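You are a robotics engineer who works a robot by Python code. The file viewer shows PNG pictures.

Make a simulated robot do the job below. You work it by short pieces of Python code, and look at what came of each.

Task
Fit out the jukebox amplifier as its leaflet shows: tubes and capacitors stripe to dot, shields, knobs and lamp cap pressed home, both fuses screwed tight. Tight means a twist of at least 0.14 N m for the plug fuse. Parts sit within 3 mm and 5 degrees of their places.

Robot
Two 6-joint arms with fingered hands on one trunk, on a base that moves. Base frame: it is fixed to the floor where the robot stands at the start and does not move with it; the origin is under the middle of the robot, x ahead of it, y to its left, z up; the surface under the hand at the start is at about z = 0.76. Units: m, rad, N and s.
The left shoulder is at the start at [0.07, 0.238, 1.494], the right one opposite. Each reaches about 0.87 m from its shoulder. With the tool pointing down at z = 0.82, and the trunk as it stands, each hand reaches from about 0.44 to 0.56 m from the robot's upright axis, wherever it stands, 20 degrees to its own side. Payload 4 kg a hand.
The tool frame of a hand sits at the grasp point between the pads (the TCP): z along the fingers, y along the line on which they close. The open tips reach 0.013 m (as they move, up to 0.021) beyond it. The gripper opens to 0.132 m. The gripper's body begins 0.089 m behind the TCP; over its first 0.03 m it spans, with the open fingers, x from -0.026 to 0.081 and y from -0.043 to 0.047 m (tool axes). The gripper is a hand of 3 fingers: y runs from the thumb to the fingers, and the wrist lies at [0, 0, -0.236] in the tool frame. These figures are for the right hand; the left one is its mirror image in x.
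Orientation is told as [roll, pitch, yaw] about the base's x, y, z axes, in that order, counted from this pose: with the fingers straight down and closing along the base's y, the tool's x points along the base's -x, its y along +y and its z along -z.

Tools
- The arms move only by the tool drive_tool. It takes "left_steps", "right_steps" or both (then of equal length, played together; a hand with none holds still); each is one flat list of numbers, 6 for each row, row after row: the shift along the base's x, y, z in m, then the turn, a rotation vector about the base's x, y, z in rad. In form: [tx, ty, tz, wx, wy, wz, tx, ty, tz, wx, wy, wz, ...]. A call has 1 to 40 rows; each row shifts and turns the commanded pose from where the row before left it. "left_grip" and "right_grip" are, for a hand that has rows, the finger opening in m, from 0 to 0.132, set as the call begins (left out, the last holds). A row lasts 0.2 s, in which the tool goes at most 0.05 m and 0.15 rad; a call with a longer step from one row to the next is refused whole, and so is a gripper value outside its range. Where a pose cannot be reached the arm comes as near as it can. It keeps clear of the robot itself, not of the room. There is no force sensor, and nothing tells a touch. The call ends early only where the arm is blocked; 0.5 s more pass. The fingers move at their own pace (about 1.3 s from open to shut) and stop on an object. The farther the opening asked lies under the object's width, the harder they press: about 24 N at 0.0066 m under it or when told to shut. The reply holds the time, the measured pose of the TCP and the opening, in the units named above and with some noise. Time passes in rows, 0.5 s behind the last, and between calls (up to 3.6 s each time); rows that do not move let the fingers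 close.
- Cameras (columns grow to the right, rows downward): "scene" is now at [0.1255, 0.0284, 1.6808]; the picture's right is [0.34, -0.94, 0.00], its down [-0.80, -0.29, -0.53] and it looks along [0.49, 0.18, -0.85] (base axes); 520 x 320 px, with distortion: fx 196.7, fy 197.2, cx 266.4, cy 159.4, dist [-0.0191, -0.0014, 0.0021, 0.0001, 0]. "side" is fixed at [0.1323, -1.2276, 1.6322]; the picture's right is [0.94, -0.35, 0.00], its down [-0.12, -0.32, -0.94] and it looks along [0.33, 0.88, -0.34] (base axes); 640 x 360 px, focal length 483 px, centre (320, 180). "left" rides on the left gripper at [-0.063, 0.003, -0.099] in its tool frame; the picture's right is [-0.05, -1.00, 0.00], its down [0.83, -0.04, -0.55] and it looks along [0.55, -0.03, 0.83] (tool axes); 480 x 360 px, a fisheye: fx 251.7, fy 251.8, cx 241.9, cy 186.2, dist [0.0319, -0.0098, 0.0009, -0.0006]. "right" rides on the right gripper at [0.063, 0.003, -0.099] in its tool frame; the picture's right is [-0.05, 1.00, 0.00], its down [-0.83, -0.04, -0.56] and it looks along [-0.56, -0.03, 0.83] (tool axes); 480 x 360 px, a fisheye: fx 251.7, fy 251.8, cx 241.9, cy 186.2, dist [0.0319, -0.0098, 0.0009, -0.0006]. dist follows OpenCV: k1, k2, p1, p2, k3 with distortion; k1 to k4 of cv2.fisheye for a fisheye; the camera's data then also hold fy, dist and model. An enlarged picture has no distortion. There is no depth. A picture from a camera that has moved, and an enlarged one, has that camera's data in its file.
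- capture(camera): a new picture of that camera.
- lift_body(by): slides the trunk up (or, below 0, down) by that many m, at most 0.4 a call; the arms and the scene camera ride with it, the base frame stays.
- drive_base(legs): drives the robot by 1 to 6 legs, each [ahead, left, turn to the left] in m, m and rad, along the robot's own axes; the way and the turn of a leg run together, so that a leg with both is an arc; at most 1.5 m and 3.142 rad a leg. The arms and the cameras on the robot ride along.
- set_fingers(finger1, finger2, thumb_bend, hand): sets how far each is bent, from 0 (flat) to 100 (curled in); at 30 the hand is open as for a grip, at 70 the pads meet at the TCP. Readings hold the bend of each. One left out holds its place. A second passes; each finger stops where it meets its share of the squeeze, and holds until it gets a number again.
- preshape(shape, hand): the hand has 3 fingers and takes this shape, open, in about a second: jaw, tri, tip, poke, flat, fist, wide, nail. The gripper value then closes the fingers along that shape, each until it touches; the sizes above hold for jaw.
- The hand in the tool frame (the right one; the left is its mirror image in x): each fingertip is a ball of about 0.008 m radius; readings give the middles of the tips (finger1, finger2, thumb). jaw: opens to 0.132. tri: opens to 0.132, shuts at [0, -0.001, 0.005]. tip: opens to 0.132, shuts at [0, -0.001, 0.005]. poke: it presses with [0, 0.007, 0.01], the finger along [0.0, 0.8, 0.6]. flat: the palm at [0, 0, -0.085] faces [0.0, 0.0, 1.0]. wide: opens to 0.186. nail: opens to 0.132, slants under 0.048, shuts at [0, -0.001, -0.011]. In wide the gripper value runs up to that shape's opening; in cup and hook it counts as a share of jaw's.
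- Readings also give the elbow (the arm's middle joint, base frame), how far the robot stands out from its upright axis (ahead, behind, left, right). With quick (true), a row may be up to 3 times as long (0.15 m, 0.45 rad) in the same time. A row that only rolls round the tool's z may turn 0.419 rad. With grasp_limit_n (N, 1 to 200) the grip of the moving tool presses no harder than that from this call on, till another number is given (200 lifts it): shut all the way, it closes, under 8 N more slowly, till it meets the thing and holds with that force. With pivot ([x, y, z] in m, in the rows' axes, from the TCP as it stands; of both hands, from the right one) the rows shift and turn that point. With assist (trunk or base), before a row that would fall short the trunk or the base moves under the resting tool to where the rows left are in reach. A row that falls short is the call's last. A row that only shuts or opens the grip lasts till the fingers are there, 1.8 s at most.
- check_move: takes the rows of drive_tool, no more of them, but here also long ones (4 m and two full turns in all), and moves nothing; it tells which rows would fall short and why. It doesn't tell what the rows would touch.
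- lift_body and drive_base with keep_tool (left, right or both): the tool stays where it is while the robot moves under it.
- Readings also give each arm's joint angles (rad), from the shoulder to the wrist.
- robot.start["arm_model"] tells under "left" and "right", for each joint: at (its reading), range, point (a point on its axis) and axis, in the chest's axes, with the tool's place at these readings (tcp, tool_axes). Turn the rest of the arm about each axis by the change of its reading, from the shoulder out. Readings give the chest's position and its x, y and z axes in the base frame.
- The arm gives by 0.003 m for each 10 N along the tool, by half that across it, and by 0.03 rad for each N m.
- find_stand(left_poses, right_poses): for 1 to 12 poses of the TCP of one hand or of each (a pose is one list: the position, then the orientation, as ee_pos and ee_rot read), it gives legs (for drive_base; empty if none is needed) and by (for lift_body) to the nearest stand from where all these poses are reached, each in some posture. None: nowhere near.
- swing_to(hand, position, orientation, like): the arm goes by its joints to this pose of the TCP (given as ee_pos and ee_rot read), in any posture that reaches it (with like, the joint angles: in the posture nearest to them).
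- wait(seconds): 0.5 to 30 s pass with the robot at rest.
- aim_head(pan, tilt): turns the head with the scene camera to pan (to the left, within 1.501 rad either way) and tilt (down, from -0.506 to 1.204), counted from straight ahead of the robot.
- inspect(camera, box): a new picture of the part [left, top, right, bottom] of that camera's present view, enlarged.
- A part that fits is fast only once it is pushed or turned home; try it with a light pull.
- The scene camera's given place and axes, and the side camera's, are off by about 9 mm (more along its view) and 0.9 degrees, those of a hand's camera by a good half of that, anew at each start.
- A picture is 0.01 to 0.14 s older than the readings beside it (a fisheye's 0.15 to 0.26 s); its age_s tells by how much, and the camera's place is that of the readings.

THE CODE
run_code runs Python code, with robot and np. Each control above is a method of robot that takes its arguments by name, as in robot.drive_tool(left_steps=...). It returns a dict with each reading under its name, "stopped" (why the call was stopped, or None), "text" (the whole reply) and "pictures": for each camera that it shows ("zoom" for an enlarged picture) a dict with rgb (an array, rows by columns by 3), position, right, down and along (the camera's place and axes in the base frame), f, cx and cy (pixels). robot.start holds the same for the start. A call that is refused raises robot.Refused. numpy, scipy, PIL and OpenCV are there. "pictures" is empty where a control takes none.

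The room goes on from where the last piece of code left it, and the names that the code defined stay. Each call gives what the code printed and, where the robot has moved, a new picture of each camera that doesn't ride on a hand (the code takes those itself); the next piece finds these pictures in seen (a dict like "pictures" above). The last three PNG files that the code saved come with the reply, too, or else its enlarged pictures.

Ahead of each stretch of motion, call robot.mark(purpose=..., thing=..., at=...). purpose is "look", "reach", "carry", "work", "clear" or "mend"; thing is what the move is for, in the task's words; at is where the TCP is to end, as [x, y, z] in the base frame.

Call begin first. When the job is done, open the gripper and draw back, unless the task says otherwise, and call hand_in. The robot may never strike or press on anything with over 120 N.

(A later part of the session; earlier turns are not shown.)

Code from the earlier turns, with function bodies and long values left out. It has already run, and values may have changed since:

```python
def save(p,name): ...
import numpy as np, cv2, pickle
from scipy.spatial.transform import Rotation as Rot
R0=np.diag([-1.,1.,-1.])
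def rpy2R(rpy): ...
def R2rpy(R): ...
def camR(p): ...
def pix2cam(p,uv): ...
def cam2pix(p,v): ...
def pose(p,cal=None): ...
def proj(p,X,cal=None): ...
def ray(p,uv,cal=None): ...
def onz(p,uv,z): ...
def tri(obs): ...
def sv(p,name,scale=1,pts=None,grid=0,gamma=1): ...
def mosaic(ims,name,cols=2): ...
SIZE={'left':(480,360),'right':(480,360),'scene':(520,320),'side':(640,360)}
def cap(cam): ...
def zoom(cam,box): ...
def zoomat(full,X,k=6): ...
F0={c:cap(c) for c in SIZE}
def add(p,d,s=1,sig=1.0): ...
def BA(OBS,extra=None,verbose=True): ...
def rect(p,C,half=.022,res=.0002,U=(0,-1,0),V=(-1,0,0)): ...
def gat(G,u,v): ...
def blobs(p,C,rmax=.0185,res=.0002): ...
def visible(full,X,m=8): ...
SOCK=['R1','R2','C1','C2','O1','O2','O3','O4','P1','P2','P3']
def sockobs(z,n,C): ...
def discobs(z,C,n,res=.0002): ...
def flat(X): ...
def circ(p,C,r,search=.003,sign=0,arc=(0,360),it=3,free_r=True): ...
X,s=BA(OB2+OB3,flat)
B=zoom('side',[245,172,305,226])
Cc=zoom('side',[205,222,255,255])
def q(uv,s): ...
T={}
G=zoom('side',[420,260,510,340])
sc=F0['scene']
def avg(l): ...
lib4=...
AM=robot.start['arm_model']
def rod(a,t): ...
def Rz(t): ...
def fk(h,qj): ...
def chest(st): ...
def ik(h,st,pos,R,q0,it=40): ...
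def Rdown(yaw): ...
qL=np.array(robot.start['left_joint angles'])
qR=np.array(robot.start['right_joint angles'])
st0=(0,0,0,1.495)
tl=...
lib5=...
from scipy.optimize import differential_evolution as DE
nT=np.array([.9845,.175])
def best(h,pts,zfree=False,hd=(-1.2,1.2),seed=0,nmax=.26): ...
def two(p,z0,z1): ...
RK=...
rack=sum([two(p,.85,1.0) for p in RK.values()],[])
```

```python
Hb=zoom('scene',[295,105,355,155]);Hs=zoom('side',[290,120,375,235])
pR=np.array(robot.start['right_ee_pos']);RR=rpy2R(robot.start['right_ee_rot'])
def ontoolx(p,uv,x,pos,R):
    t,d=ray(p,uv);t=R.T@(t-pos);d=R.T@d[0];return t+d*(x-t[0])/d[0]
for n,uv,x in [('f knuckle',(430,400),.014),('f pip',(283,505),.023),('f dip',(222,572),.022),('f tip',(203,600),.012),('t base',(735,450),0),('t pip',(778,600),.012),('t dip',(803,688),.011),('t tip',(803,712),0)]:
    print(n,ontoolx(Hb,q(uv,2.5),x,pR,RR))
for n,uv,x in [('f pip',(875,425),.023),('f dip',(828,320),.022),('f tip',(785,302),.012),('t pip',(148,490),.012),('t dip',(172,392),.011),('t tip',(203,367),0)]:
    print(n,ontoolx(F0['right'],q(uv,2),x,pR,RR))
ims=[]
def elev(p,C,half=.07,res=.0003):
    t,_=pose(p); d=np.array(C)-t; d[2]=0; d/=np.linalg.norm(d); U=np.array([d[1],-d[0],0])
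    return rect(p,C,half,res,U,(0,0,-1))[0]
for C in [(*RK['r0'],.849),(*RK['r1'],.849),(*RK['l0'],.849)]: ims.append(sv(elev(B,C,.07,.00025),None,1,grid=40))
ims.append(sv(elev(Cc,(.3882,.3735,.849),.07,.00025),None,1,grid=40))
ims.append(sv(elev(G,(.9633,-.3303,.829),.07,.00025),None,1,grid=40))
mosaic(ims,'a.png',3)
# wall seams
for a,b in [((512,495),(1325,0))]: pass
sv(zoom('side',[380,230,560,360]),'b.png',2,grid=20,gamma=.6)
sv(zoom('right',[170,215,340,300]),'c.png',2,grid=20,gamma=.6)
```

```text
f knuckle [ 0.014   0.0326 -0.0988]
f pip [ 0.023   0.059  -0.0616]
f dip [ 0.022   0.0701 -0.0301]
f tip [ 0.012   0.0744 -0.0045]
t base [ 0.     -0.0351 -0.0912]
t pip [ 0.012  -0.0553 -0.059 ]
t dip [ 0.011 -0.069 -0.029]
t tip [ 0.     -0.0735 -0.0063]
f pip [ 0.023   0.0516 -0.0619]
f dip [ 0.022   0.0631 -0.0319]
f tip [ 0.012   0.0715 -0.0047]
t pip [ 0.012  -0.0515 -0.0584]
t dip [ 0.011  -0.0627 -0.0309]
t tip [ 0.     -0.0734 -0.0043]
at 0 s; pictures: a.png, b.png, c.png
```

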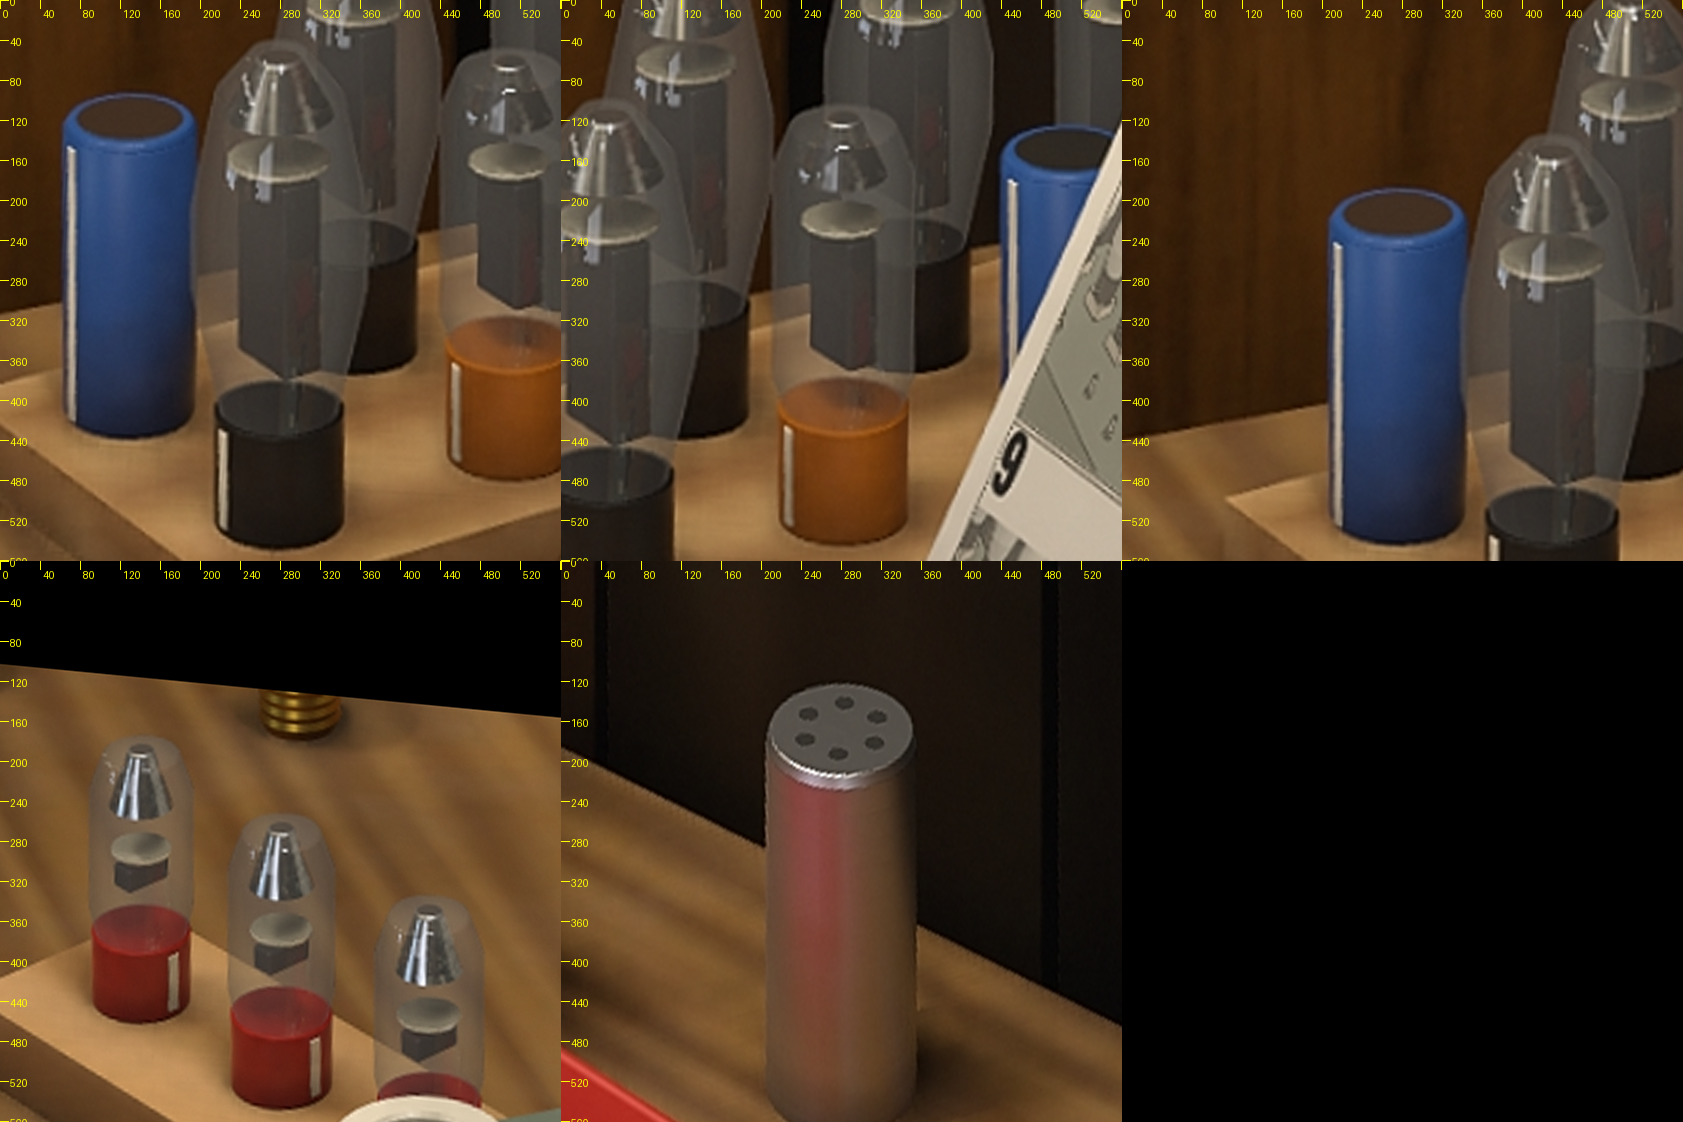

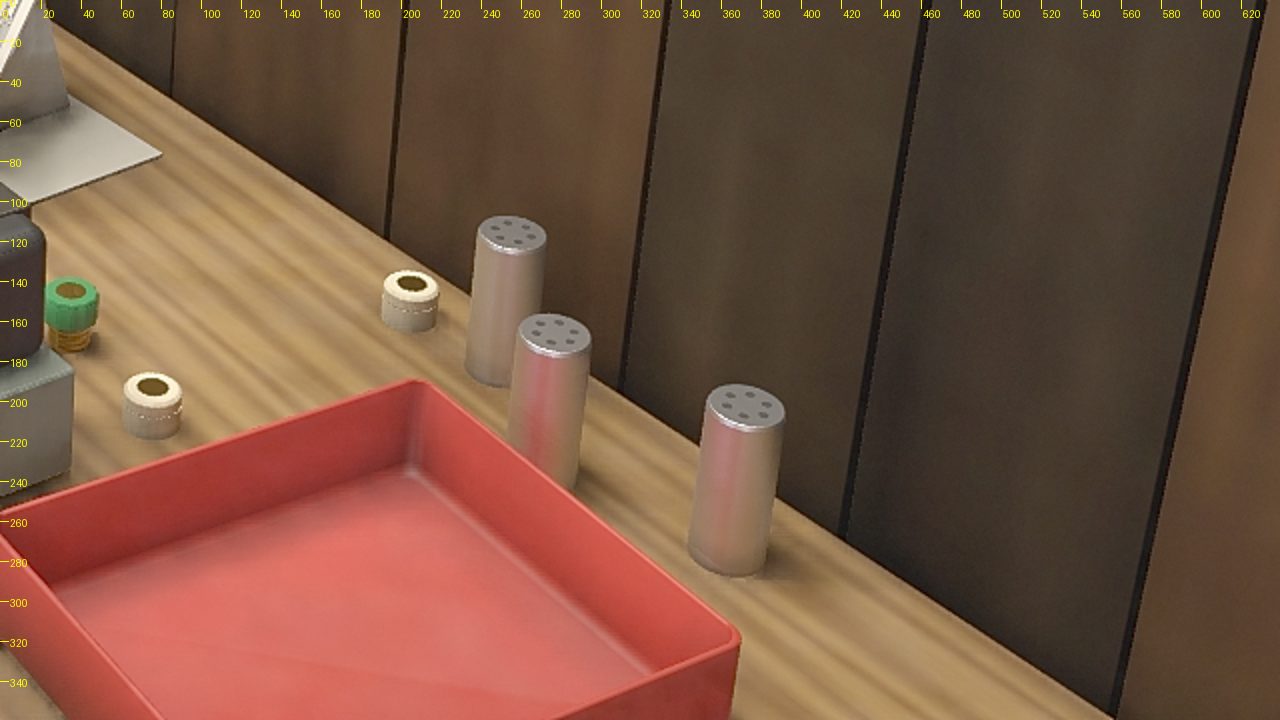

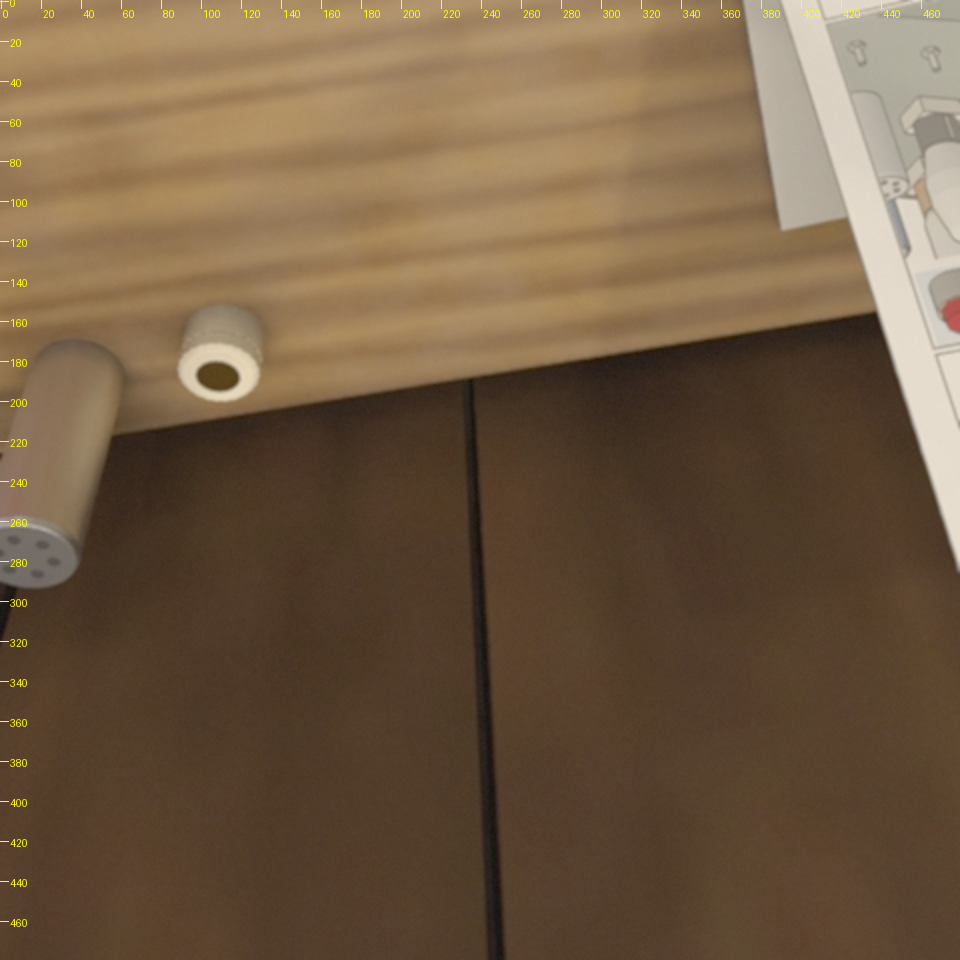

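```python
Wb=zoom('side',[380,230,560,360]);Wc=zoom('right',[170,215,340,300])
tT=np.array([-nT[1],nT[0]])
def wallpos(p,uv,D):
    t,d=ray(p,uv);d=d[0];s=(D-t[:2]@nT)/(d[:2]@nT);return (t+s*d)[:2]@tT
for Dw in [.96,.98,1.0,1.02,1.04,1.06,1.1]:
    print(Dw,np.round([wallpos(Wb,q(u,2),Dw) for u in [(172,90),(388,235),(622,385),(845,535),(1114,712)]],3),np.round([wallpos(Wc,q(u,2),Dw) for u in [(470,385),(497,950),(5,610)]],3),np.round([wallpos(sc,q(u,3),Dw) for u in [(722,290),(855,295),(1020,200),(1135,290)]],3))
```

```text
0.96 [ 0.05  -0.166 -0.358 -0.511 -0.665] [-0.161 -0.162 -0.35 ] [ 0.297  0.051 -0.179 -0.401]
0.98 [ 0.075 -0.146 -0.342 -0.497 -0.654] [-0.164 -0.165 -0.363] [ 0.304  0.052 -0.183 -0.41 ]
1.0 [ 0.1   -0.126 -0.325 -0.483 -0.643] [-0.167 -0.168 -0.375] [ 0.311  0.053 -0.187 -0.42 ]
1.02 [ 0.124 -0.105 -0.308 -0.47  -0.632] [-0.17  -0.171 -0.388] [ 0.318  0.055 -0.191 -0.429]
1.04 [ 0.149 -0.085 -0.292 -0.456 -0.621] [-0.174 -0.175 -0.4  ] [ 0.325  0.056 -0.196 -0.439]
1.06 [ 0.173 -0.064 -0.275 -0.442 -0.611] [-0.177 -0.178 -0.413] [ 0.333  0.057 -0.2   -0.449]
1.1 [ 0.222 -0.024 -0.242 -0.415 -0.589] [-0.183 -0.184 -0.438] [ 0.347  0.059 -0.209 -0.468]
at 0 s; pictures: 102_zoom.png, 103_zoom.png
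```

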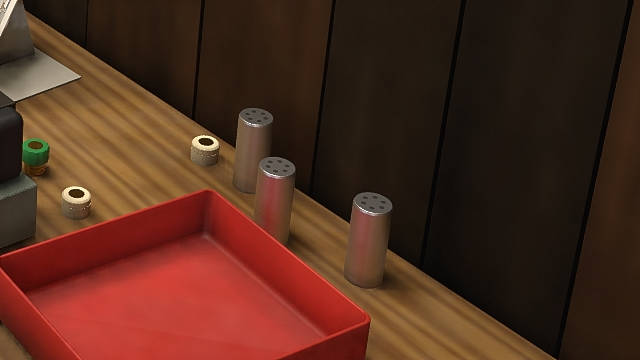

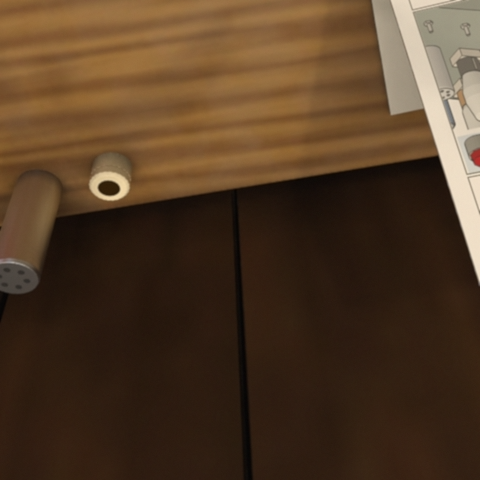

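```python
typ={'l0':'C','l1':'O','l2':'O','l3':'R','r0':'O','r1':'R','r2':'C','r3':'O'}
gz={'O':.0775+.012,'R':.078+.012,'C':.062+.012}
names=list(RK)+['R1','R2','C1','C2','O1','O2','O3','O4']
pts=[]
for n in RK: z=.789+gz[typ[n]]; pts+=two(RK[n],z,z+(.04 if n in('r0','r1','l0') else .125))
for n in names[8:]: z=.8544+gz[n[0]]; pts+=two(X[n],z,z+.04)
pts=np.array(pts)
import itertools
GR=np.array([(x,y,hd,z) for x in np.arange(-.16,.22,.03) for y in np.arange(0,.5,.03) for hd in np.arange(-.9,.11,.1) for z in np.arange(1.2,1.5,.04)])
def margins(h,GR,pts):
    a=ARM[h];out=[]
    for p in pts:
        d=p+[0,0,.2363]-np.c_[GR[:,0],GR[:,1],GR[:,3]];c,s=np.cos(GR[:,2]),np.sin(GR[:,2])
        w=np.c_[c*d[:,0]+s*d[:,1]-.004,-s*d[:,0]+c*d[:,1]-.005,d[:,2]]
        q1,q2,q4,ds,sn=a.pos(w)
        fz=(Rot.from_rotvec(np.outer(q1,a.Ax[0]))*Rot.from_rotvec(np.outer(q2,a.Ax[1]))*Rot.from_rotvec(np.outer(q4,a.Ax[3]))).apply(a.Ax[4])[:,2]
        q6=np.arccos(np.clip(fz,-1,1))
        out.append(np.c_[q1+1.152,np.minimum(q2+.401,1.35-q2)+np.minimum(sn,0)*5,ds*10,2.513-q4,2.007-q6].min(1))
    return np.array(out).T
MG=margins('left',GR,pts).reshape(len(GR),-1,2).min(2); ix={n:i for i,n in enumerate(names)}
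def bs(l):
    m=MG[:,[ix[n] for n in l]].min(1);k=m.argmax();return np.round(GR[k],2),round(m[k],2)
for l in [['r1','l3','R1','R2'],['r1','R2'],['l3','R1'],['r2','C1'],['r2','C2'],['l0','C1'],['l0','C2'],['r2','l0','C1','C2'],['l3','R2','r2','C1'],['r0','l1','l2','r3','O1','O2','O3','O4'],['r3','l2','O1','O2'],['r0','l1','O3','O4'],['r0','r3','O1','O2'],['r3','l2','l1','O1','O2','O3'],list(RK),names[8:]]:
    print(l,bs(l))
```

```text
['r1', 'l3', 'R1', 'R2'] (array([ 0.02,  0.36, -0.6 ,  1.4 ]), np.float64(0.11))
['r1', 'R2'] (array([-0.01,  0.27, -0.7 ,  1.48]), np.float64(0.31))
['l3', 'R1'] (array([-0.01,  0.45, -0.7 ,  1.36]), np.float64(0.19))
['r2', 'C1'] (array([-0.04,  0.27, -0.6 ,  1.28]), np.float64(0.17))
['r2', 'C2'] (array([-0.01,  0.18, -0.5 ,  1.28]), np.float64(0.13))
['l0', 'C1'] (array([ 0.02,  0.15, -0.5 ,  1.48]), np.float64(0.25))
['l0', 'C2'] (array([ 0.02,  0.15, -0.6 ,  1.48]), np.float64(0.19))
['r2', 'l0', 'C1', 'C2'] (array([ 0.11,  0.15, -0.5 ,  1.48]), np.float64(0.04))
['l3', 'R2', 'r2', 'C1'] (array([ 0.02,  0.3 , -0.5 ,  1.32]), np.float64(0.04))
['r0', 'l1', 'l2', 'r3', 'O1', 'O2', 'O3', 'O4'] (array([-0.01,  0.36, -0.5 ,  1.36]), np.float64(-0.14))
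['r3', 'l2', 'O1', 'O2'] (array([-0.01,  0.48, -0.7 ,  1.4 ]), np.float64(0.06))
['r0', 'l1', 'O3', 'O4'] (array([-0.07,  0.24, -0.5 ,  1.4 ]), np.float64(0.12))
['r0', 'r3', 'O1', 'O2'] (array([ 0.05,  0.42, -0.8 ,  1.48]), np.float64(0.12))
['r3', 'l2', 'l1', 'O1', 'O2', 'O3'] (array([ 0.05,  0.42, -0.6 ,  1.48]), np.float64(-0.07))
['l0', 'l1', 'l2', 'l3', 'r0', 'r1', 'r2', 'r3'] (array([ 0.11,  0.45, -0.5 ,  1.48]), np.float64(0.34))
['R1', 'R2', 'C1', 'C2', 'O1', 'O2', 'O3', 'O4'] (array([-0.04,  0.09, -0.7 ,  1.48]), np.float64(0.21))
at 0 s; pictures: none, as the robot has not moved
```

```python
lib6=r'''
PROF={'O':([0,.030,.0775,.104,.118],[.016,.016,.0225,.0177,.008]),'R':([0,.030,.04,.088,.103],[.016,.016,.0178,.0178,.010]),'C':([0,.077],[.017,.017]),
 'P':([0,.021,.028,.053,.066],[.0125,.0125,.0132,.0132,.008]),'S':([0,.089],[.0187,.0187]),'K':([0,.024],[.016,.016]),'F':([0,.017,.018,.036],[.012,.012,.016,.016]),'L':([0,.012,.026],[.011,.011,.004]),
 'sq':([0,.016],[.022,.022]),'rd':([0,.016],[.017,.017]),'fh':([0,.02],[.02,.02]),'sh':([0,.021],[.004,.004]),'lp':([0,.017],[.007,.006])}
def sd_rev(P,C,ty):
    zs,rs=PROF[ty]; poly=np.c_[np.r_[0,rs,0],np.r_[zs[0],zs,zs[-1]]]
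    Q=np.c_[np.linalg.norm(P[:,:2]-C[:2],axis=1),P[:,2]-C[2]]; d=np.full(len(P),9.)
    for a,b in zip(poly[:-1],poly[1:]):
        t=np.clip((Q-a)@(b-a)/((b-a)@(b-a)),0,1); d=np.minimum(d,np.linalg.norm(Q-a-t[:,None]*(b-a),axis=1))
    ins=(Q[:,1]>0)&(Q[:,1]<zs[-1])&(Q[:,0]<np.interp(Q[:,1],zs,rs)); return np.where(ins,-d,d)
def sd_box(P,C,R,h):
    d=abs((P-C)@R)-h; return np.linalg.norm(np.maximum(d,0),axis=1)+np.minimum(d.max(1),0)
def handpts(h,w):
    yt=w/2+.008; out=[]
    for x,sg in [(.012,1),(-.012,1),(0,-1)]:
        b=np.array([.033,-.095]); zt=-.095+np.sqrt(.107**2-(yt-.033)**2); tip=np.array([yt,zt]); u=(tip-b)/.107; n=np.array([u[1],-u[0]])
        J=[b,b+u*.040+n*.008,b+u*.072+n*.007,tip]; rr=[.012,.012,.011,.0085]
        for k in range(3):
            for t in np.linspace(0,1,5):
                p=J[k]*(1-t)+J[k+1]*t; out.append([x,sg*p[0],p[1],rr[k]*(1-t)+rr[k+1]*t])
    for y in np.linspace(-.022,.022,3):
        for z in [-.112,-.13]: out.append([0,y,z,.028])
    for z in [-.16,-.19]: out.append([0,0,z,.033])
    out.append([0,0,-.236,.052])
    out+=[[.068,.003,-.105,.018],[.045,0,-.115,.008]]
    out=np.array(out)
    if h=='left': out[:,0]*=-1
    return out
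def envd(P,skip=()):
    D={}
    for n,(ty,C) in OBJ.items():
        if n not in skip: D[n]=sd_rev(P,np.array(C),ty)
    for n,(C,R,hh) in BOX.items():
        if n not in skip: D[n]=sd_box(P,np.array(C),R,np.array(hh))
    if 'table' not in skip: D['table']=P[:,2]-ZT0
    D['wall']=.965-P[:,:2]@nT
    return D
def clear(h,pos,R,w,skip=(),held=None):
    H=handpts(h,w)
    if held is not None:
        ty,g=held; zs,rs=PROF[ty]; zz=np.linspace(.004,zs[-1],8); H=np.r_[H,np.c_[0*zz,0*zz,g-zz,np.interp(zz,zs,rs)]]
    P=np.array(pos)+H[:,:3]@R.T; D=envd(P,skip); r={n:(d-H[:,3]).min() for n,d in D.items()}; n=min(r,key=r.get); return r[n],n
'''
open('lib6.py','w').write(lib6); exec(lib6)
ZT0=.768; CY=np.radians(10.68); ZC=.838
OBJ={n:(typ[n],np.r_[RK[n],.789]) for n in RK}
for i in range(3): OBJ['p%d'%i]=('P',np.r_[T['p%d'%i][:2],.788])
for n,p in [('sh0',T['sh0']),('sh1',T['sh1']),('sh2',(.9633,-.3303))]: OBJ[n]=('S',np.r_[p[:2],ZT0])
for n in ['fuseL','fuseR']: OBJ[n]=('F',np.r_[X[n][:2],ZT0])
for n in ['knobL','knobR1','knobR2']: OBJ[n]=('K',np.r_[X[n][:2],ZT0])
OBJ['lamp']=('L',np.r_[T['lamp'][:2],ZT0])
for n in SOCK: OBJ['s'+n]=('rd' if n[0]=='P' else 'sq',np.r_[X[n][:2],ZC])
for n in ['F1','F2']: OBJ['s'+n]=('fh',np.r_[X[n][:2],ZC])
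for n in ['K1','K2','K3']: OBJ['s'+n]=('sh',np.r_[T[n][:2],ZC])
OBJ['sL']=('lp',np.r_[T['L'][:2],ZC])
a=np.array([.5961,.4953,.768]);b=np.array([.7053,.0826,.768]);c=T['lfTL'];d=T['lfTR']
u=(d-c)/np.linalg.norm(d-c);v=(c+d-a-b)/2;hv=np.linalg.norm(v);v=v-u*(u@v);v/=np.linalg.norm(v)
BOX={'leaflet':((a+b+c+d)/4,np.c_[u,v,np.cross(u,v)],(.213,hv/2,.004)),
 'tr1':((.564,.221,.879),Rz(CY),(.034,.036,.041)),'tr2':((.626,-.124,.879),Rz(CY),(.034,.036,.041)),
 'chassis':(np.r_[(T['chNL'][:2]+T['chNR'][:2])/2+.131*np.array([np.cos(CY),np.sin(CY)]),.803],Rz(CY),(.131,.229,.035)),
 'tray':((.731,-.343,.799),Rz(np.radians(6)),(.13,.113,.031)),'jukebox':((.5,1.35,.7),Rz(CY),(.4,.33,.7)),
 'rack':((.654,.641,.7785),Rz(np.radians(19)),(.137,.068,.0105)),'rack2':((.3885,.3736,.778),Rz(np.radians(-58.07)),(.0865,.0315,.01))}
def scan(h,name,sock,g,dy,w,inst={}):
    ty,C=OBJ[name]; sav=dict(OBJ); res=[]
    for yaw in range(-180,180,15):
        a=clear(h,C+[0,0,g],Rdown(np.radians(yaw)),w,skip=(name,))
        b=clear(h,np.r_[X[sock][:2],X[sock][2]+g],Rdown(np.radians(yaw+dy)),w,skip=(name,))
        res.append('%d:%.0f%s/%.0f%s'%(yaw,a[0]*1000,a[1],b[0]*1000,b[1]))
    print(name,sock,' '.join(res))
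OBJ0=dict(OBJ)
for n,s_,w in [('r1','R1',.046),('l3','R2',.046),('r2','C1',.046),('l0','C2',.046),('r3','O1',.055),('l2','O2',.055),('l1','O3',.055),('r0','O4',.055)]:
    scan('left',n,s_,gz[typ[n]],-8.3,w); OBJ[n]=(typ[n],X[s_].copy())
OBJ=dict(OBJ0)
for yaw in [-160,-120,-70,0,60,110,150]:
    print(yaw,ARM['left'].solve((-.01,.3,-.65,1.46),[(.631,.594,.88),(.58,.14,.94)],Rdown(np.radians(yaw)))[0].round(2).tolist())
```

```text
r1 R1 -180:10l1/12tr1 -165:6l1/10tr1 -150:7l1/11tr1 -135:13l1/13tr1 -120:20r2/16tr1 -105:14r0/22tr1 -90:7r0/29tr1 -75:3r0/29tr1 -60:5r0/22tr1 -45:11r0/16tr1 -30:13l1/11tr1 -15:7l1/9tr1 0:4l1/9tr1 15:6l1/10tr1 30:5l1/9tr1 45:5l1/9tr1 60:10l1/10tr1 75:4r0/13tr1 90:1r0/18tr1 105:4r0/25tr1 120:2r0/33tr1 135:2r0/25tr1 150:8r0/19tr1 165:14r0/14tr1
l3 R2 -180:4r3/6r1 -165:7r3/3r1 -150:5r3/4r1 -135:5r3/9r1 -120:10r3/17r1 -105:16l2/25r1 -90:8l2/34r1 -75:5l2/36r1 -60:6l2/27r1 -45:12l2/18r1 -30:20l2/10r1 -15:17r3/3r1 0:10r3/1r1 15:6r3/4r1 30:7r3/2r1 45:13r3/1r1 60:12l2/6r1 75:6l2/13r1 90:3l2/22r1 105:6l2/31r1 120:3l2/38r1 135:4l2/30r1 150:9l2/21r1 165:7r3/13r1
r2 C1 -180:6l2/1l3 -165:2l2/-3l3 -150:3l2/-1l3 -135:8l2/5l3 -120:7r3/14l3 -105:0r3/23l3 -90:-3r3/33l3 -75:0r3/35l3 -60:-3r3/26l3 -45:-2r3/16l3 -30:5r3/7l3 -15:4l2/-1l3 0:-0l2/-5l3 15:2l2/-2l3 30:0l2/-4l3 45:0l2/-4l3 60:6l2/2l3 75:10r3/11l3 90:3r3/21l3 105:-1r3/30l3 120:1r3/37l3 135:7r3/28l3 150:16r3/19l3 165:14l2/9l3
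l0 C2 -180:-0r0/3r2 -165:2r0/-1r2 -150:0r0/0r2 -135:1r0/6tr2 -120:6r0/8tr2 -105:1l1/12tr2 -90:-2l1/18tr2 -75:0l1/26tr2 -60:-2l1/25r2 -45:-1l1/16r2 -30:5l1/7r2 -15:13l1/-0r2 0:6r0/-3r2 15:2r0/-0r2 30:3r0/-2r2 45:9r0/-3r2 60:17r0/3r2 75:12l1/11r2 90:4l1/20r2 105:-0l1/29r2 120:1l1/22tr2 135:7l1/15tr2 150:10r0/10tr2 165:3r0/7tr2
r3 O1 -180:50wall/36tr1 -165:49l2/33tr1 -150:41l2/25tr1 -135:34l2/17tr1 -120:30l2/12tr1 -105:32l2/9tr1 -90:38l2/8tr1 -75:45l2/9tr1 -60:47wall/9tr1 -45:43wall/9tr1 -30:30wall/11tr1 -15:21wall/17tr1 0:17wall/25tr1 15:17wall/35tr1 30:21wall/36tr1 45:29l2/27tr1 60:31l2/20tr1 75:29l2/15tr1 90:30l2/11tr1 105:35l2/10tr1 120:43l2/10tr1 135:50wall/13tr1 150:50wall/19tr1 165:50wall/28tr1
l2 O2 -180:24l1/6r3 -165:34l1/2r3 -150:41l1/3r3 -135:32l1/10r3 -120:23l1/18r3 -105:14l1/18tr1 -90:6l1/11tr1 -75:2l1/9tr1 -60:3l1/12tr1 -45:9l1/9tr1 -30:17l1/10tr1 -15:26l1/4r3 0:36l1/-0r3 15:40l1/2r3 30:30l1/0r3 45:20l1/1r3 60:11l1/7r3 75:4l1/15r3 90:-0l1/21tr1 105:2l1/14tr1 120:0l1/11tr1 135:1l1/13tr1 150:6l1/17tr1 165:14l1/14r3
l1 O3 -180:27r0/6l2 -165:33r0/2l2 -150:40r0/3l2 -135:49r0/10l2 -120:59r0/18l2 -105:63r0/22l3 -90:57r0/25l3 -75:48r0/22l3 -60:39r0/24l3 -45:32r0/20l2 -30:28r0/11l2 -15:29r0/4l2 0:35r0/-0l2 15:42r0/2l2 30:51r0/0l2 45:61r0/1l2 60:65r0/7l2 75:55r0/15l2 90:45r0/24l3 105:37r0/26l3 120:30r0/28r1 135:27r0/26r1 150:28r0/23l2 165:27r0/14l2
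r0 O4 -180:63leaflet/6l1 -165:58leaflet/2l1 -150:57leaflet/3l1 -135:59leaflet/10l1 -120:57leaflet/18l1 -105:58leaflet/23r2 -90:62leaflet/25r2 -75:69leaflet/24r2 -60:69rack/24r2 -45:66leaflet/20l1 -30:61leaflet/11l1 -15:63leaflet/4l1 0:69rack/-0l1 15:66leaflet/2l1 30:61leaflet/0l1 45:59leaflet/1l1 60:60leaflet/7l1 75:65leaflet/15l1 90:69rack/24l1 105:69rack/26r2 120:69rack/30r2 135:69rack/29l3 150:69rack/23l1 165:69rack/14l1
-160 [[-0.09, 0.87, -0.0, 1.07, 0.98, -1.17, -0.98], [0.5, -0.02, 0.0, 1.11, -0.02, -1.61, -0.56]]
-120 [[-0.09, 0.87, -0.0, 1.07, 0.98, -1.17, -0.28], [0.5, -0.02, 0.0, 1.11, -0.02, -1.61, 0.14]]
-70 [[-0.09, 0.87, -0.0, 1.07, 0.98, -1.17, 0.59], [0.5, -0.02, 0.0, 1.11, -0.02, -1.61, 1.01]]
0 [[-0.09, 0.87, -0.0, 1.07, 0.98, -1.17, 1.81], [0.5, -0.02, 0.0, 1.11, -0.02, -1.61, 2.23]]
60 [[-0.09, 0.87, -0.0, 1.07, 0.98, -1.17, 2.86], [0.5, -0.02, 0.0, 1.11, -0.02, -1.61, -3.01]]
110 [[-0.09, 0.87, -0.0, 1.07, 0.98, -1.17, -2.55], [0.5, -0.02, 0.0, 1.11, -0.02, -1.61, -2.13]]
150 [[-0.09, 0.87, -0.0, 1.07, 0.98, -1.17, -1.85], [0.5, -0.02, 0.0, 1.11, -0.02, -1.61, -1.43]]
at 0 s; pictures: none, as the robot has not moved
```

```python
lib7=r'''
from scipy.spatial.transform import Slerp
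ST={}
def upd(r,show=None):
    ST.update({k:v for k,v in r.items() if k not in('pictures',)}); LOG.append({k:v for k,v in r.items() if k not in('pictures','text')})
    if r.get('stopped'): print('STOPPED:',r['stopped'])
    if show: stat(show)
    return r
def ee(h): return np.array(ST[h+'_ee_pos']),rpy2R(ST[h+'_ee_rot'])
def stand(): return np.r_[ST['robot x, y, heading'],ST['chest position'][2]]
def stat(h):
    print('t',ST['clock'],h,np.array(ST[h+'_ee_pos']),np.degrees(ST[h+'_ee_rot']).round(2),'w',ST[h+'_gripper_width'],'q',np.round(ST[h+'_joint angles'],2),'stand',stand())
    print('   tips',np.array(ST[h+'_fingertips']).tolist(),ST[h+'_bend'])
def path(p0,R0_,wps,acc=.35,wmax=.65):
    # wps: (pos,R or None,speed,blend)
    P=[np.array(p0,float)]+[np.array(w[0],float) for w in wps]; Rs=[R0_]
    for w in wps: Rs.append(Rs[-1] if w[1] is None else w[1])
    n=len(wps); sl=Slerp(np.arange(n+1),Rot.from_matrix(np.array(Rs))); L=[np.linalg.norm(P[i+1]-P[i])+1e-9 for i in range(n)]
    u=np.linspace(0,n,n*400+1); pos=np.stack([np.interp(u,np.arange(n+1),np.array(P)[:,k]) for k in range(3)],1)
    for i in range(1,n):
        b=wps[i-1][3] if len(wps[i-1])>3 else 0
        if b<=0: continue
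        f0=min(b/L[i-1],.5 if i>1 else .95);f1=min(b/L[i],.5 if i<n-1 else .95); A=P[i]+(P[i-1]-P[i])*f0;B=P[i]+(P[i+1]-P[i])*f1
        m=(u>=i-f0)&(u<=i+f1); t=np.where(u[m]<i,.5*(u[m]-i+f0)/f0,.5+.5*(u[m]-i)/f1)[:,None]; pos[m]=(1-t)**2*A+2*t*(1-t)*P[i]+t*t*B
    ro=sl(u); ds=np.linalg.norm(np.diff(pos,axis=0),axis=1); da=(ro[1:]*ro[:-1].inv()).magnitude()
    vm=np.array([wps[min(int(x),n-1)][2] for x in (u[1:]+u[:-1])/2]); de=np.maximum(np.maximum(ds,da*vm/wmax),1e-9)
    v=np.r_[0,np.minimum(vm[1:],vm[:-1]),0]
    for i in range(1,len(v)): v[i]=min(v[i],np.sqrt(v[i-1]**2+2*acc*de[i-1]))
    for i in range(len(v)-2,-1,-1): v[i]=min(v[i],np.sqrt(v[i+1]**2+2*acc*de[i]))
    t=np.r_[0,np.cumsum(2*de/(v[1:]+v[:-1]))]; N=max(1,int(np.ceil(t[-1]/.2-1e-6))); us=np.interp(np.linspace(0,t[-1],N+1),t,u)
    return np.stack([np.interp(us,u,pos[:,k]) for k in range(3)],1),sl(np.clip(us,0,n))
def rows(pp,ro): return np.c_[np.diff(pp,axis=0),(ro[1:]*ro[:-1].inv()).as_rotvec()]
def vet(h,pp,ro,w,skip=(),held=None,st=None,pr=True):
    st=stand() if st is None else st; M=[];C=[];Q=[]
    for i in range(len(pp)):
        q_,m=ARM[h].solve(st,pp[i],ro[i].as_matrix()); M.append(np.r_[m[0],3-abs(q_[0,6])]);Q.append(q_[0])
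        for f in ([0,.33,.66] if i<len(pp)-1 else [0]): C.append(clear(h,pp[i]+f*(pp[min(i+1,len(pp)-1)]-pp[i]),ro[i].as_matrix(),w,skip,held)+(i,))
    M=np.array(M);c=min(C)
    if pr: print('rows',len(pp)-1,'margins',M.min(0).round(2),'clear %.1f mm %s row %d'%(c[0]*1000,c[1],c[2]))
    return M.min(),c[0]
def go(h,wps,grip=None,skip=(),held=None,dry=False,minclear=0.0,minm=-.02,pre=0,post=0,show=True,wchk=None,**kw):
    p,R=ee(h); pp,ro=path(p,R,wps); w=wchk if wchk is not None else (ST[h+'_gripper_width'] if grip is None or held else grip)
    m,c=vet(h,pp,ro,w,skip,held)
    if dry: return pp,ro
    assert c>=minclear and m>=minm,'vet failed'
    rw=np.r_[np.zeros((pre,6)),rows(pp,ro),np.zeros((post,6))]; assert len(rw)<=40,len(rw)
    a={h+'_steps':[float(x) for x in rw.ravel()]}
    if grip is not None: a[h+'_grip']=float(grip)
    r=robot.drive_tool(**a,**kw); upd(r)
    if show: stat(h); print('   err mm',((ee(h)[0]-pp[-1])*1000).round(1),'rot deg',np.degrees(Rot.from_matrix(ee(h)[1]@ro[-1].as_matrix().T).as_rotvec()).round(2))
    return r
def grip(h,w,n=1,**kw):
    r=robot.drive_tool(**{h+'_steps':[0.]*(6*n),h+'_grip':float(w)},**kw); upd(r,h); return r
def leg(st,tg):
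    th=tg[2]-st[2]; d=Rz(-st[2])[:2,:2]@(np.array(tg[:2])-st[:2])
    if abs(th)>1e-4: d=np.linalg.solve(np.array([[np.sin(th),-(1-np.cos(th))],[1-np.cos(th),np.sin(th)]])/th,d)
    return [float(d[0]),float(d[1]),float(th)]
def Y(deg): return Rdown(np.radians(deg))
def mark(purpose,thing,at): robot.mark(purpose=purpose,thing=thing,at=[float(x) for x in at])
def beststand(h,pts,z=None,cur=None,lam=.15,nmax=.26,hd=(-1.2,1.2),cap_=.35,ymax=.55):
    pts=np.array(pts)
    def f(x):
        m=min(ARM[h].solve(x,pts,Rdown(0))[1].min(),cap_)
        return -m+10*max(0,x[:2]@nT-nmax)+(0 if cur is None else lam*(np.linalg.norm(x[:2]-cur[:2])+.3*abs(x[2]-cur[2])+abs(x[3]-cur[3])))
    r=DE(f,[(-.25,.5),(-.8,ymax),hd,(1.15,1.495) if z is None else (z-1e-4,z+1e-4)],seed=1,maxiter=120,popsize=15,tol=1e-4,polish=False)
    return np.round(r.x,3),round(ARM[h].solve(r.x,pts,Rdown(0))[1].min(),3)
'''
open('lib7.py','w').write(lib7); exec(lib7)
LOG=[]; upd(robot.start)
for zz in [1.495,1.45,1.4]:
    print(zz,beststand('left',two(RK['r1'],.879,1.02)+two(X['R1'],.944,1.04),z=zz), beststand('left',two(RK['l3'],.879,1.03)+two(X['R2'],.944,1.03),z=zz), beststand('left',two(RK['l3'],.879,1.03)+two(X['R1'],.944,1.03),z=zz),beststand('left',two(RK['l3'],.879,1.03)+two(X['R1'],.944,1.03)+two(RK['r1'],.879,1.02)+two(X['R2'],.944,1.03),z=zz))
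pp,ro=go('right',[((.36,-.36,1.13),Y(0),.22)],dry=True)
print(robot.check_move(right_steps=[float(x) for x in rows(pp,ro).ravel()])['text'])
```

```text
1.495 (array([-0.012,  0.311, -0.568,  1.495]), np.float64(0.265)) (array([ 0.073,  0.373, -0.648,  1.495]), np.float64(0.09)) (array([ 0.055,  0.439, -0.704,  1.495]), np.float64(0.151)) (array([ 0.074,  0.366, -0.607,  1.495]), np.float64(0.056))
1.45 (array([-0.037,  0.29 , -0.473,  1.45 ]), np.float64(0.22)) (array([ 0.044,  0.373, -0.635,  1.45 ]), np.float64(0.114)) (array([ 0.026,  0.439, -0.689,  1.45 ]), np.float64(0.173)) (array([ 0.046,  0.363, -0.576,  1.45 ]), np.float64(0.063))
1.4 (array([-0.041,  0.334, -0.49 ,  1.4  ]), np.float64(0.177)) (array([ 0.017,  0.373, -0.629,  1.4  ]), np.float64(0.141)) (array([ 0.001,  0.44 , -0.679,  1.4  ]), np.float64(0.195)) (array([ 0.02 ,  0.361, -0.557,  1.4  ]), np.float64(0.077))
rows 14 margins [ 1.05  0.02 -0.04  1.93 -0.18  1.4 ] clear 106.9 mm tr2 row 0
right hand would fall short: row 1, 2, 3, 4, 5, 6, 7, 8, 9, 10, 11, 12, 13, 14 (row 1: joint 2, 3 at its end (1 is at the shoulder); short by 0.005 m and 0.0 rad; another posture of the arm reaches the last pose; with assist the robot looks for a place from which the rows are in reach)
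right fingertips at the last pose, as now bent (base frame): [[0.345, -0.288, 1.127], [0.369, -0.288, 1.127], [0.357, -0.437, 1.128]]
at 0 s; pictures: scene, side
```

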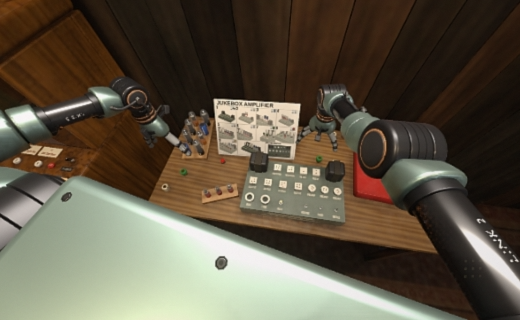

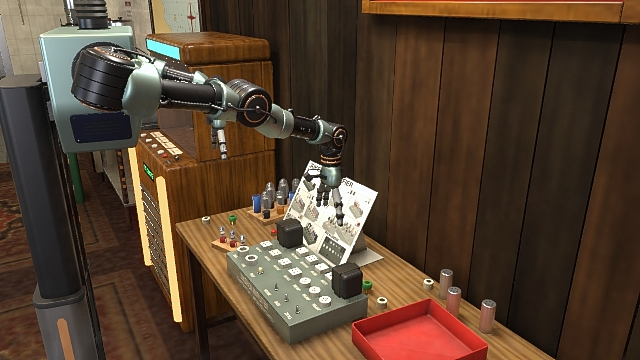

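```python
def jpath(h,q0,q1,st,n=30):
    c,Rc=chest(st);pp=[];ro=[]
    for t in np.linspace(0,1,n):
        p,R,_,_=fk(h,q0*(1-t)+q1*t);pp.append(Rc@p+c);ro.append(Rc@R)
    return np.array(pp),Rot.from_matrix(np.array(ro))
for tg in [(.38,-.38,1.05),(.34,-.40,1.03),(.36,-.42,1.05)]:
    Q,m=ARM['right'].solve(st0,tg,Y(0));pp,ro=jpath('right',qR,Q[0],st0);print(tg,Q.round(2),m.round(2),'zmin',pp[:,2].min(),min(clear('right',p,r.as_matrix(),.132) for p,r in zip(pp,ro)))
S1=np.array([-0.012,0.311,-0.568,1.495])
pw=np.r_[RK['r1'],1.03]; pl0=Rz(-S1[2])@(pw-[S1[0],S1[1],0]); Rl0=Rz(-S1[2])@Y(-118)
Ql,m=ARM['left'].solve(st0,pl0,Rl0);print(pl0,R2rpy(Rl0),Ql,m)
pp,ro=jpath('left',qL,Ql[0],st0);print(pp[::3]);print(min(clear('left',p,r.as_matrix(),.132) for p,r in zip(pp,ro)))
print(leg(stand(),S1))
```

```text
(0.38, -0.38, 1.05) [[-0.12  0.7  -0.    1.97  0.71 -1.76 -1.31]] [[1.03 0.65 0.54 2.15 0.24]] zmin 0.9647227087903353 (np.float64(0.04540192334877165), 'tr2')
(0.34, -0.4, 1.03) [[-0.32  0.89 -0.    2.01  0.83 -1.55 -1.23]] [[0.83 0.46 0.5  2.03 0.46]] zmin 0.9304734533240697 (np.float64(0.018177782581339383), 'tr2')
(0.36, -0.42, 1.05) [[-0.25  0.96 -0.    1.97  0.91 -1.56 -1.25]] [[0.9  0.39 0.55 1.95 0.45]] zmin 0.9419381523850391 (np.float64(0.030800255142067544), 'tr2')
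[0.3896 0.5849 1.03  ] [ 0.      0.     -1.4915] [[-0.0805  1.0345 -0.      1.4092  1.053  -1.4117 -0.0614]] [[1.0714 0.3155 1.1041 1.809  0.5953]]
[[0.3816 0.4911 1.1197]
 [0.4383 0.4253 1.1348]
 [0.5042 0.3958 1.1803]
 [0.5656 0.4143 1.2347]
 [0.6078 0.4761 1.2735]
 [0.6204 0.561  1.2784]
 [0.6007 0.6402 1.2437]
 [0.5543 0.6866 1.1789]
 [0.4927 0.6846 1.1054]
 [0.4287 0.6356 1.0485]]
(np.float64(0.14344488344677042), 'r0')
[-0.10010763095697232, 0.3039485439632047, -0.57]
at 0 s; pictures: none, as the robot has not moved
```

```python
tg=(.40,-.42,1.09);Q,m=ARM['right'].solve(st0,tg,Y(0));pp,ro=jpath('right',qR,Q[0],st0);print(Q.round(2),m.round(2),min(clear('right',p,r.as_matrix(),.132) for p,r in zip(pp,ro)))
assert m.min()>.1
mark('clear','right hand away from the amplifier',tg)
r=upd(robot.swing_to(hand='right',position=list(tg),orientation=[0,0,0],like=[float(x) for x in Q[0]]),'right')
mark('reach','first rectifier tube',np.r_[RK['r1'],.879])
try:
    r=upd(robot.swing_to(hand='left',position=[float(x) for x in pl0],orientation=[float(x) for x in R2rpy(Rl0)],like=[float(x) for x in Ql[0]]),'left')
except robot.Refused as e: print('refused',e)
print(r['text'])
```

```text
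[[-0.04  0.87 -0.    1.92  0.89 -1.75 -1.3 ]] [[1.11 0.48 0.59 1.97 0.26]] (np.float64(0.06171804683238478), 'tr2')
t 4.9 right [ 0.4006 -0.421   1.0894] [ 0.11  0.   -0.11] w 0.132 q [-0.05  0.88  0.    1.93  0.9  -1.75 -1.29] stand [-0.0009 -0.0045  0.002   1.4934]
   tips [[0.0114, 0.0746, 0.0054], [-0.0122, 0.0745, 0.005], [0.0001, -0.0752, 0.0045]] [30.0, 30.0, 30.0]
t 11.6 left [0.3893 0.5845 1.0286] [  0.06  -0.17 -85.43] w 0.1318 q [-0.09  1.05  0.    1.42  1.07 -1.4  -0.06] stand [-0.0009 -0.0045  0.002   1.4934]
   tips [[-0.0117, 0.0741, 0.0053], [0.0132, 0.074, 0.0053], [0.0003, -0.0756, 0.0034]] [30.0, 30.0, 30.0]
clock: 11.6
left_ee_pos: [0.3893, 0.5845, 1.0286]
left_ee_rot: [0.001, -0.003, -1.491]
left_gripper_width: 0.1318
left_shape: jaw
left_bend: [30.0, 30.0, 30.0]
left_fingertips: [[-0.0117, 0.0741, 0.0053], [0.0132, 0.074, 0.0053], [0.0003, -0.0756, 0.0034]]
left_joint angles: [-0.091, 1.054, 0.0, 1.415, 1.073, -1.401, -0.056]
left_elbow: [0.0849, 0.5168, 1.3322]
right_ee_pos: [0.3998, -0.4195, 1.0904]
right_ee_rot: [0.002, 0.0, -0.002]
right_gripper_width: 0.132
right_shape: jaw
right_bend: [30.0, 30.0, 30.0]
right_fingertips: [[0.0114, 0.0746, 0.0054], [-0.0122, 0.0745, 0.005], [0.0001, -0.0752, 0.0045]]
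right_joint angles: [-0.049, 0.883, 0.0, 1.932, 0.902, -1.747, -1.286]
right_elbow: [0.09, -0.4844, 1.2879]
trunk travel left (down, up): [-0.94, 0.0]
robot x, y, heading: [-0.0009, -0.0045, 0.002]
stands out: [0.474, 0.235, 0.627, 0.561]
chest position: [0.0016, 0.0002, 1.4934]
chest axes: [[1.0, 0.0, -0.0016], [0.0, 1.0, -0.0004], [0.0016, 0.0004, 1.0]]
head pan, tilt: [0.342, 1.014]
at 12 s; pictures: scene, side
```

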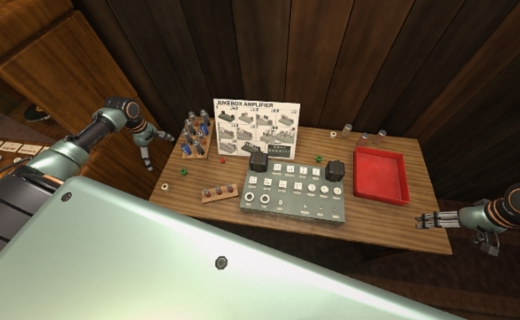

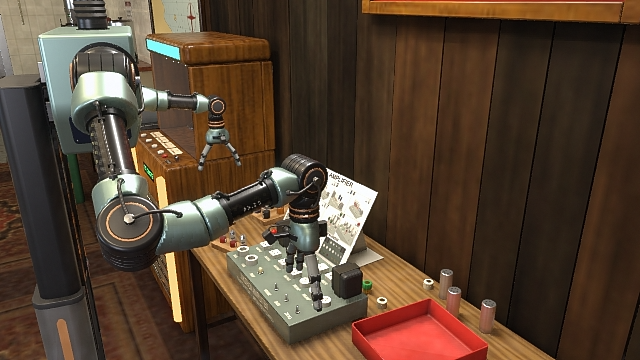

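```python
fl=cap('left');p,R=ee('left');print(R.T@(fl['position']-p),Rot.from_matrix(R.T@camR(fl)).as_rotvec())
p0_=np.array(robot.start['left_ee_pos']);R0_=rpy2R(robot.start['left_ee_rot']);print(R0_.T@(F0['left']['position']-p0_),Rot.from_matrix(R0_.T@camR(F0['left'])).as_rotvec())
sv(fl,'a.png',2,pts=proj(fl,[X['fuseL'],X['knobL'],T['t_c_r2'],T['t_c_l0'],T['rackNL'],T['rackNR']]))
f1={c:cap(c) for c in SIZE}
sv(f1['right'],'b.png',2)
sv(zoomat(f1['scene'],(.93,-.22,.82)),'c.png',2)
print(f1['scene']['position'],f1['scene']['along'])
```

```text
[-0.0628  0.0034 -0.0994] [-0.4539  0.4787 -1.5712]
[-0.0623  0.0024 -0.1   ] [-0.4526  0.475  -1.5721]
[0.1237 0.026  1.6806] [ 0.4958  0.1772 -0.8502]
at 12 s; pictures: a.png, b.png, c.png
```

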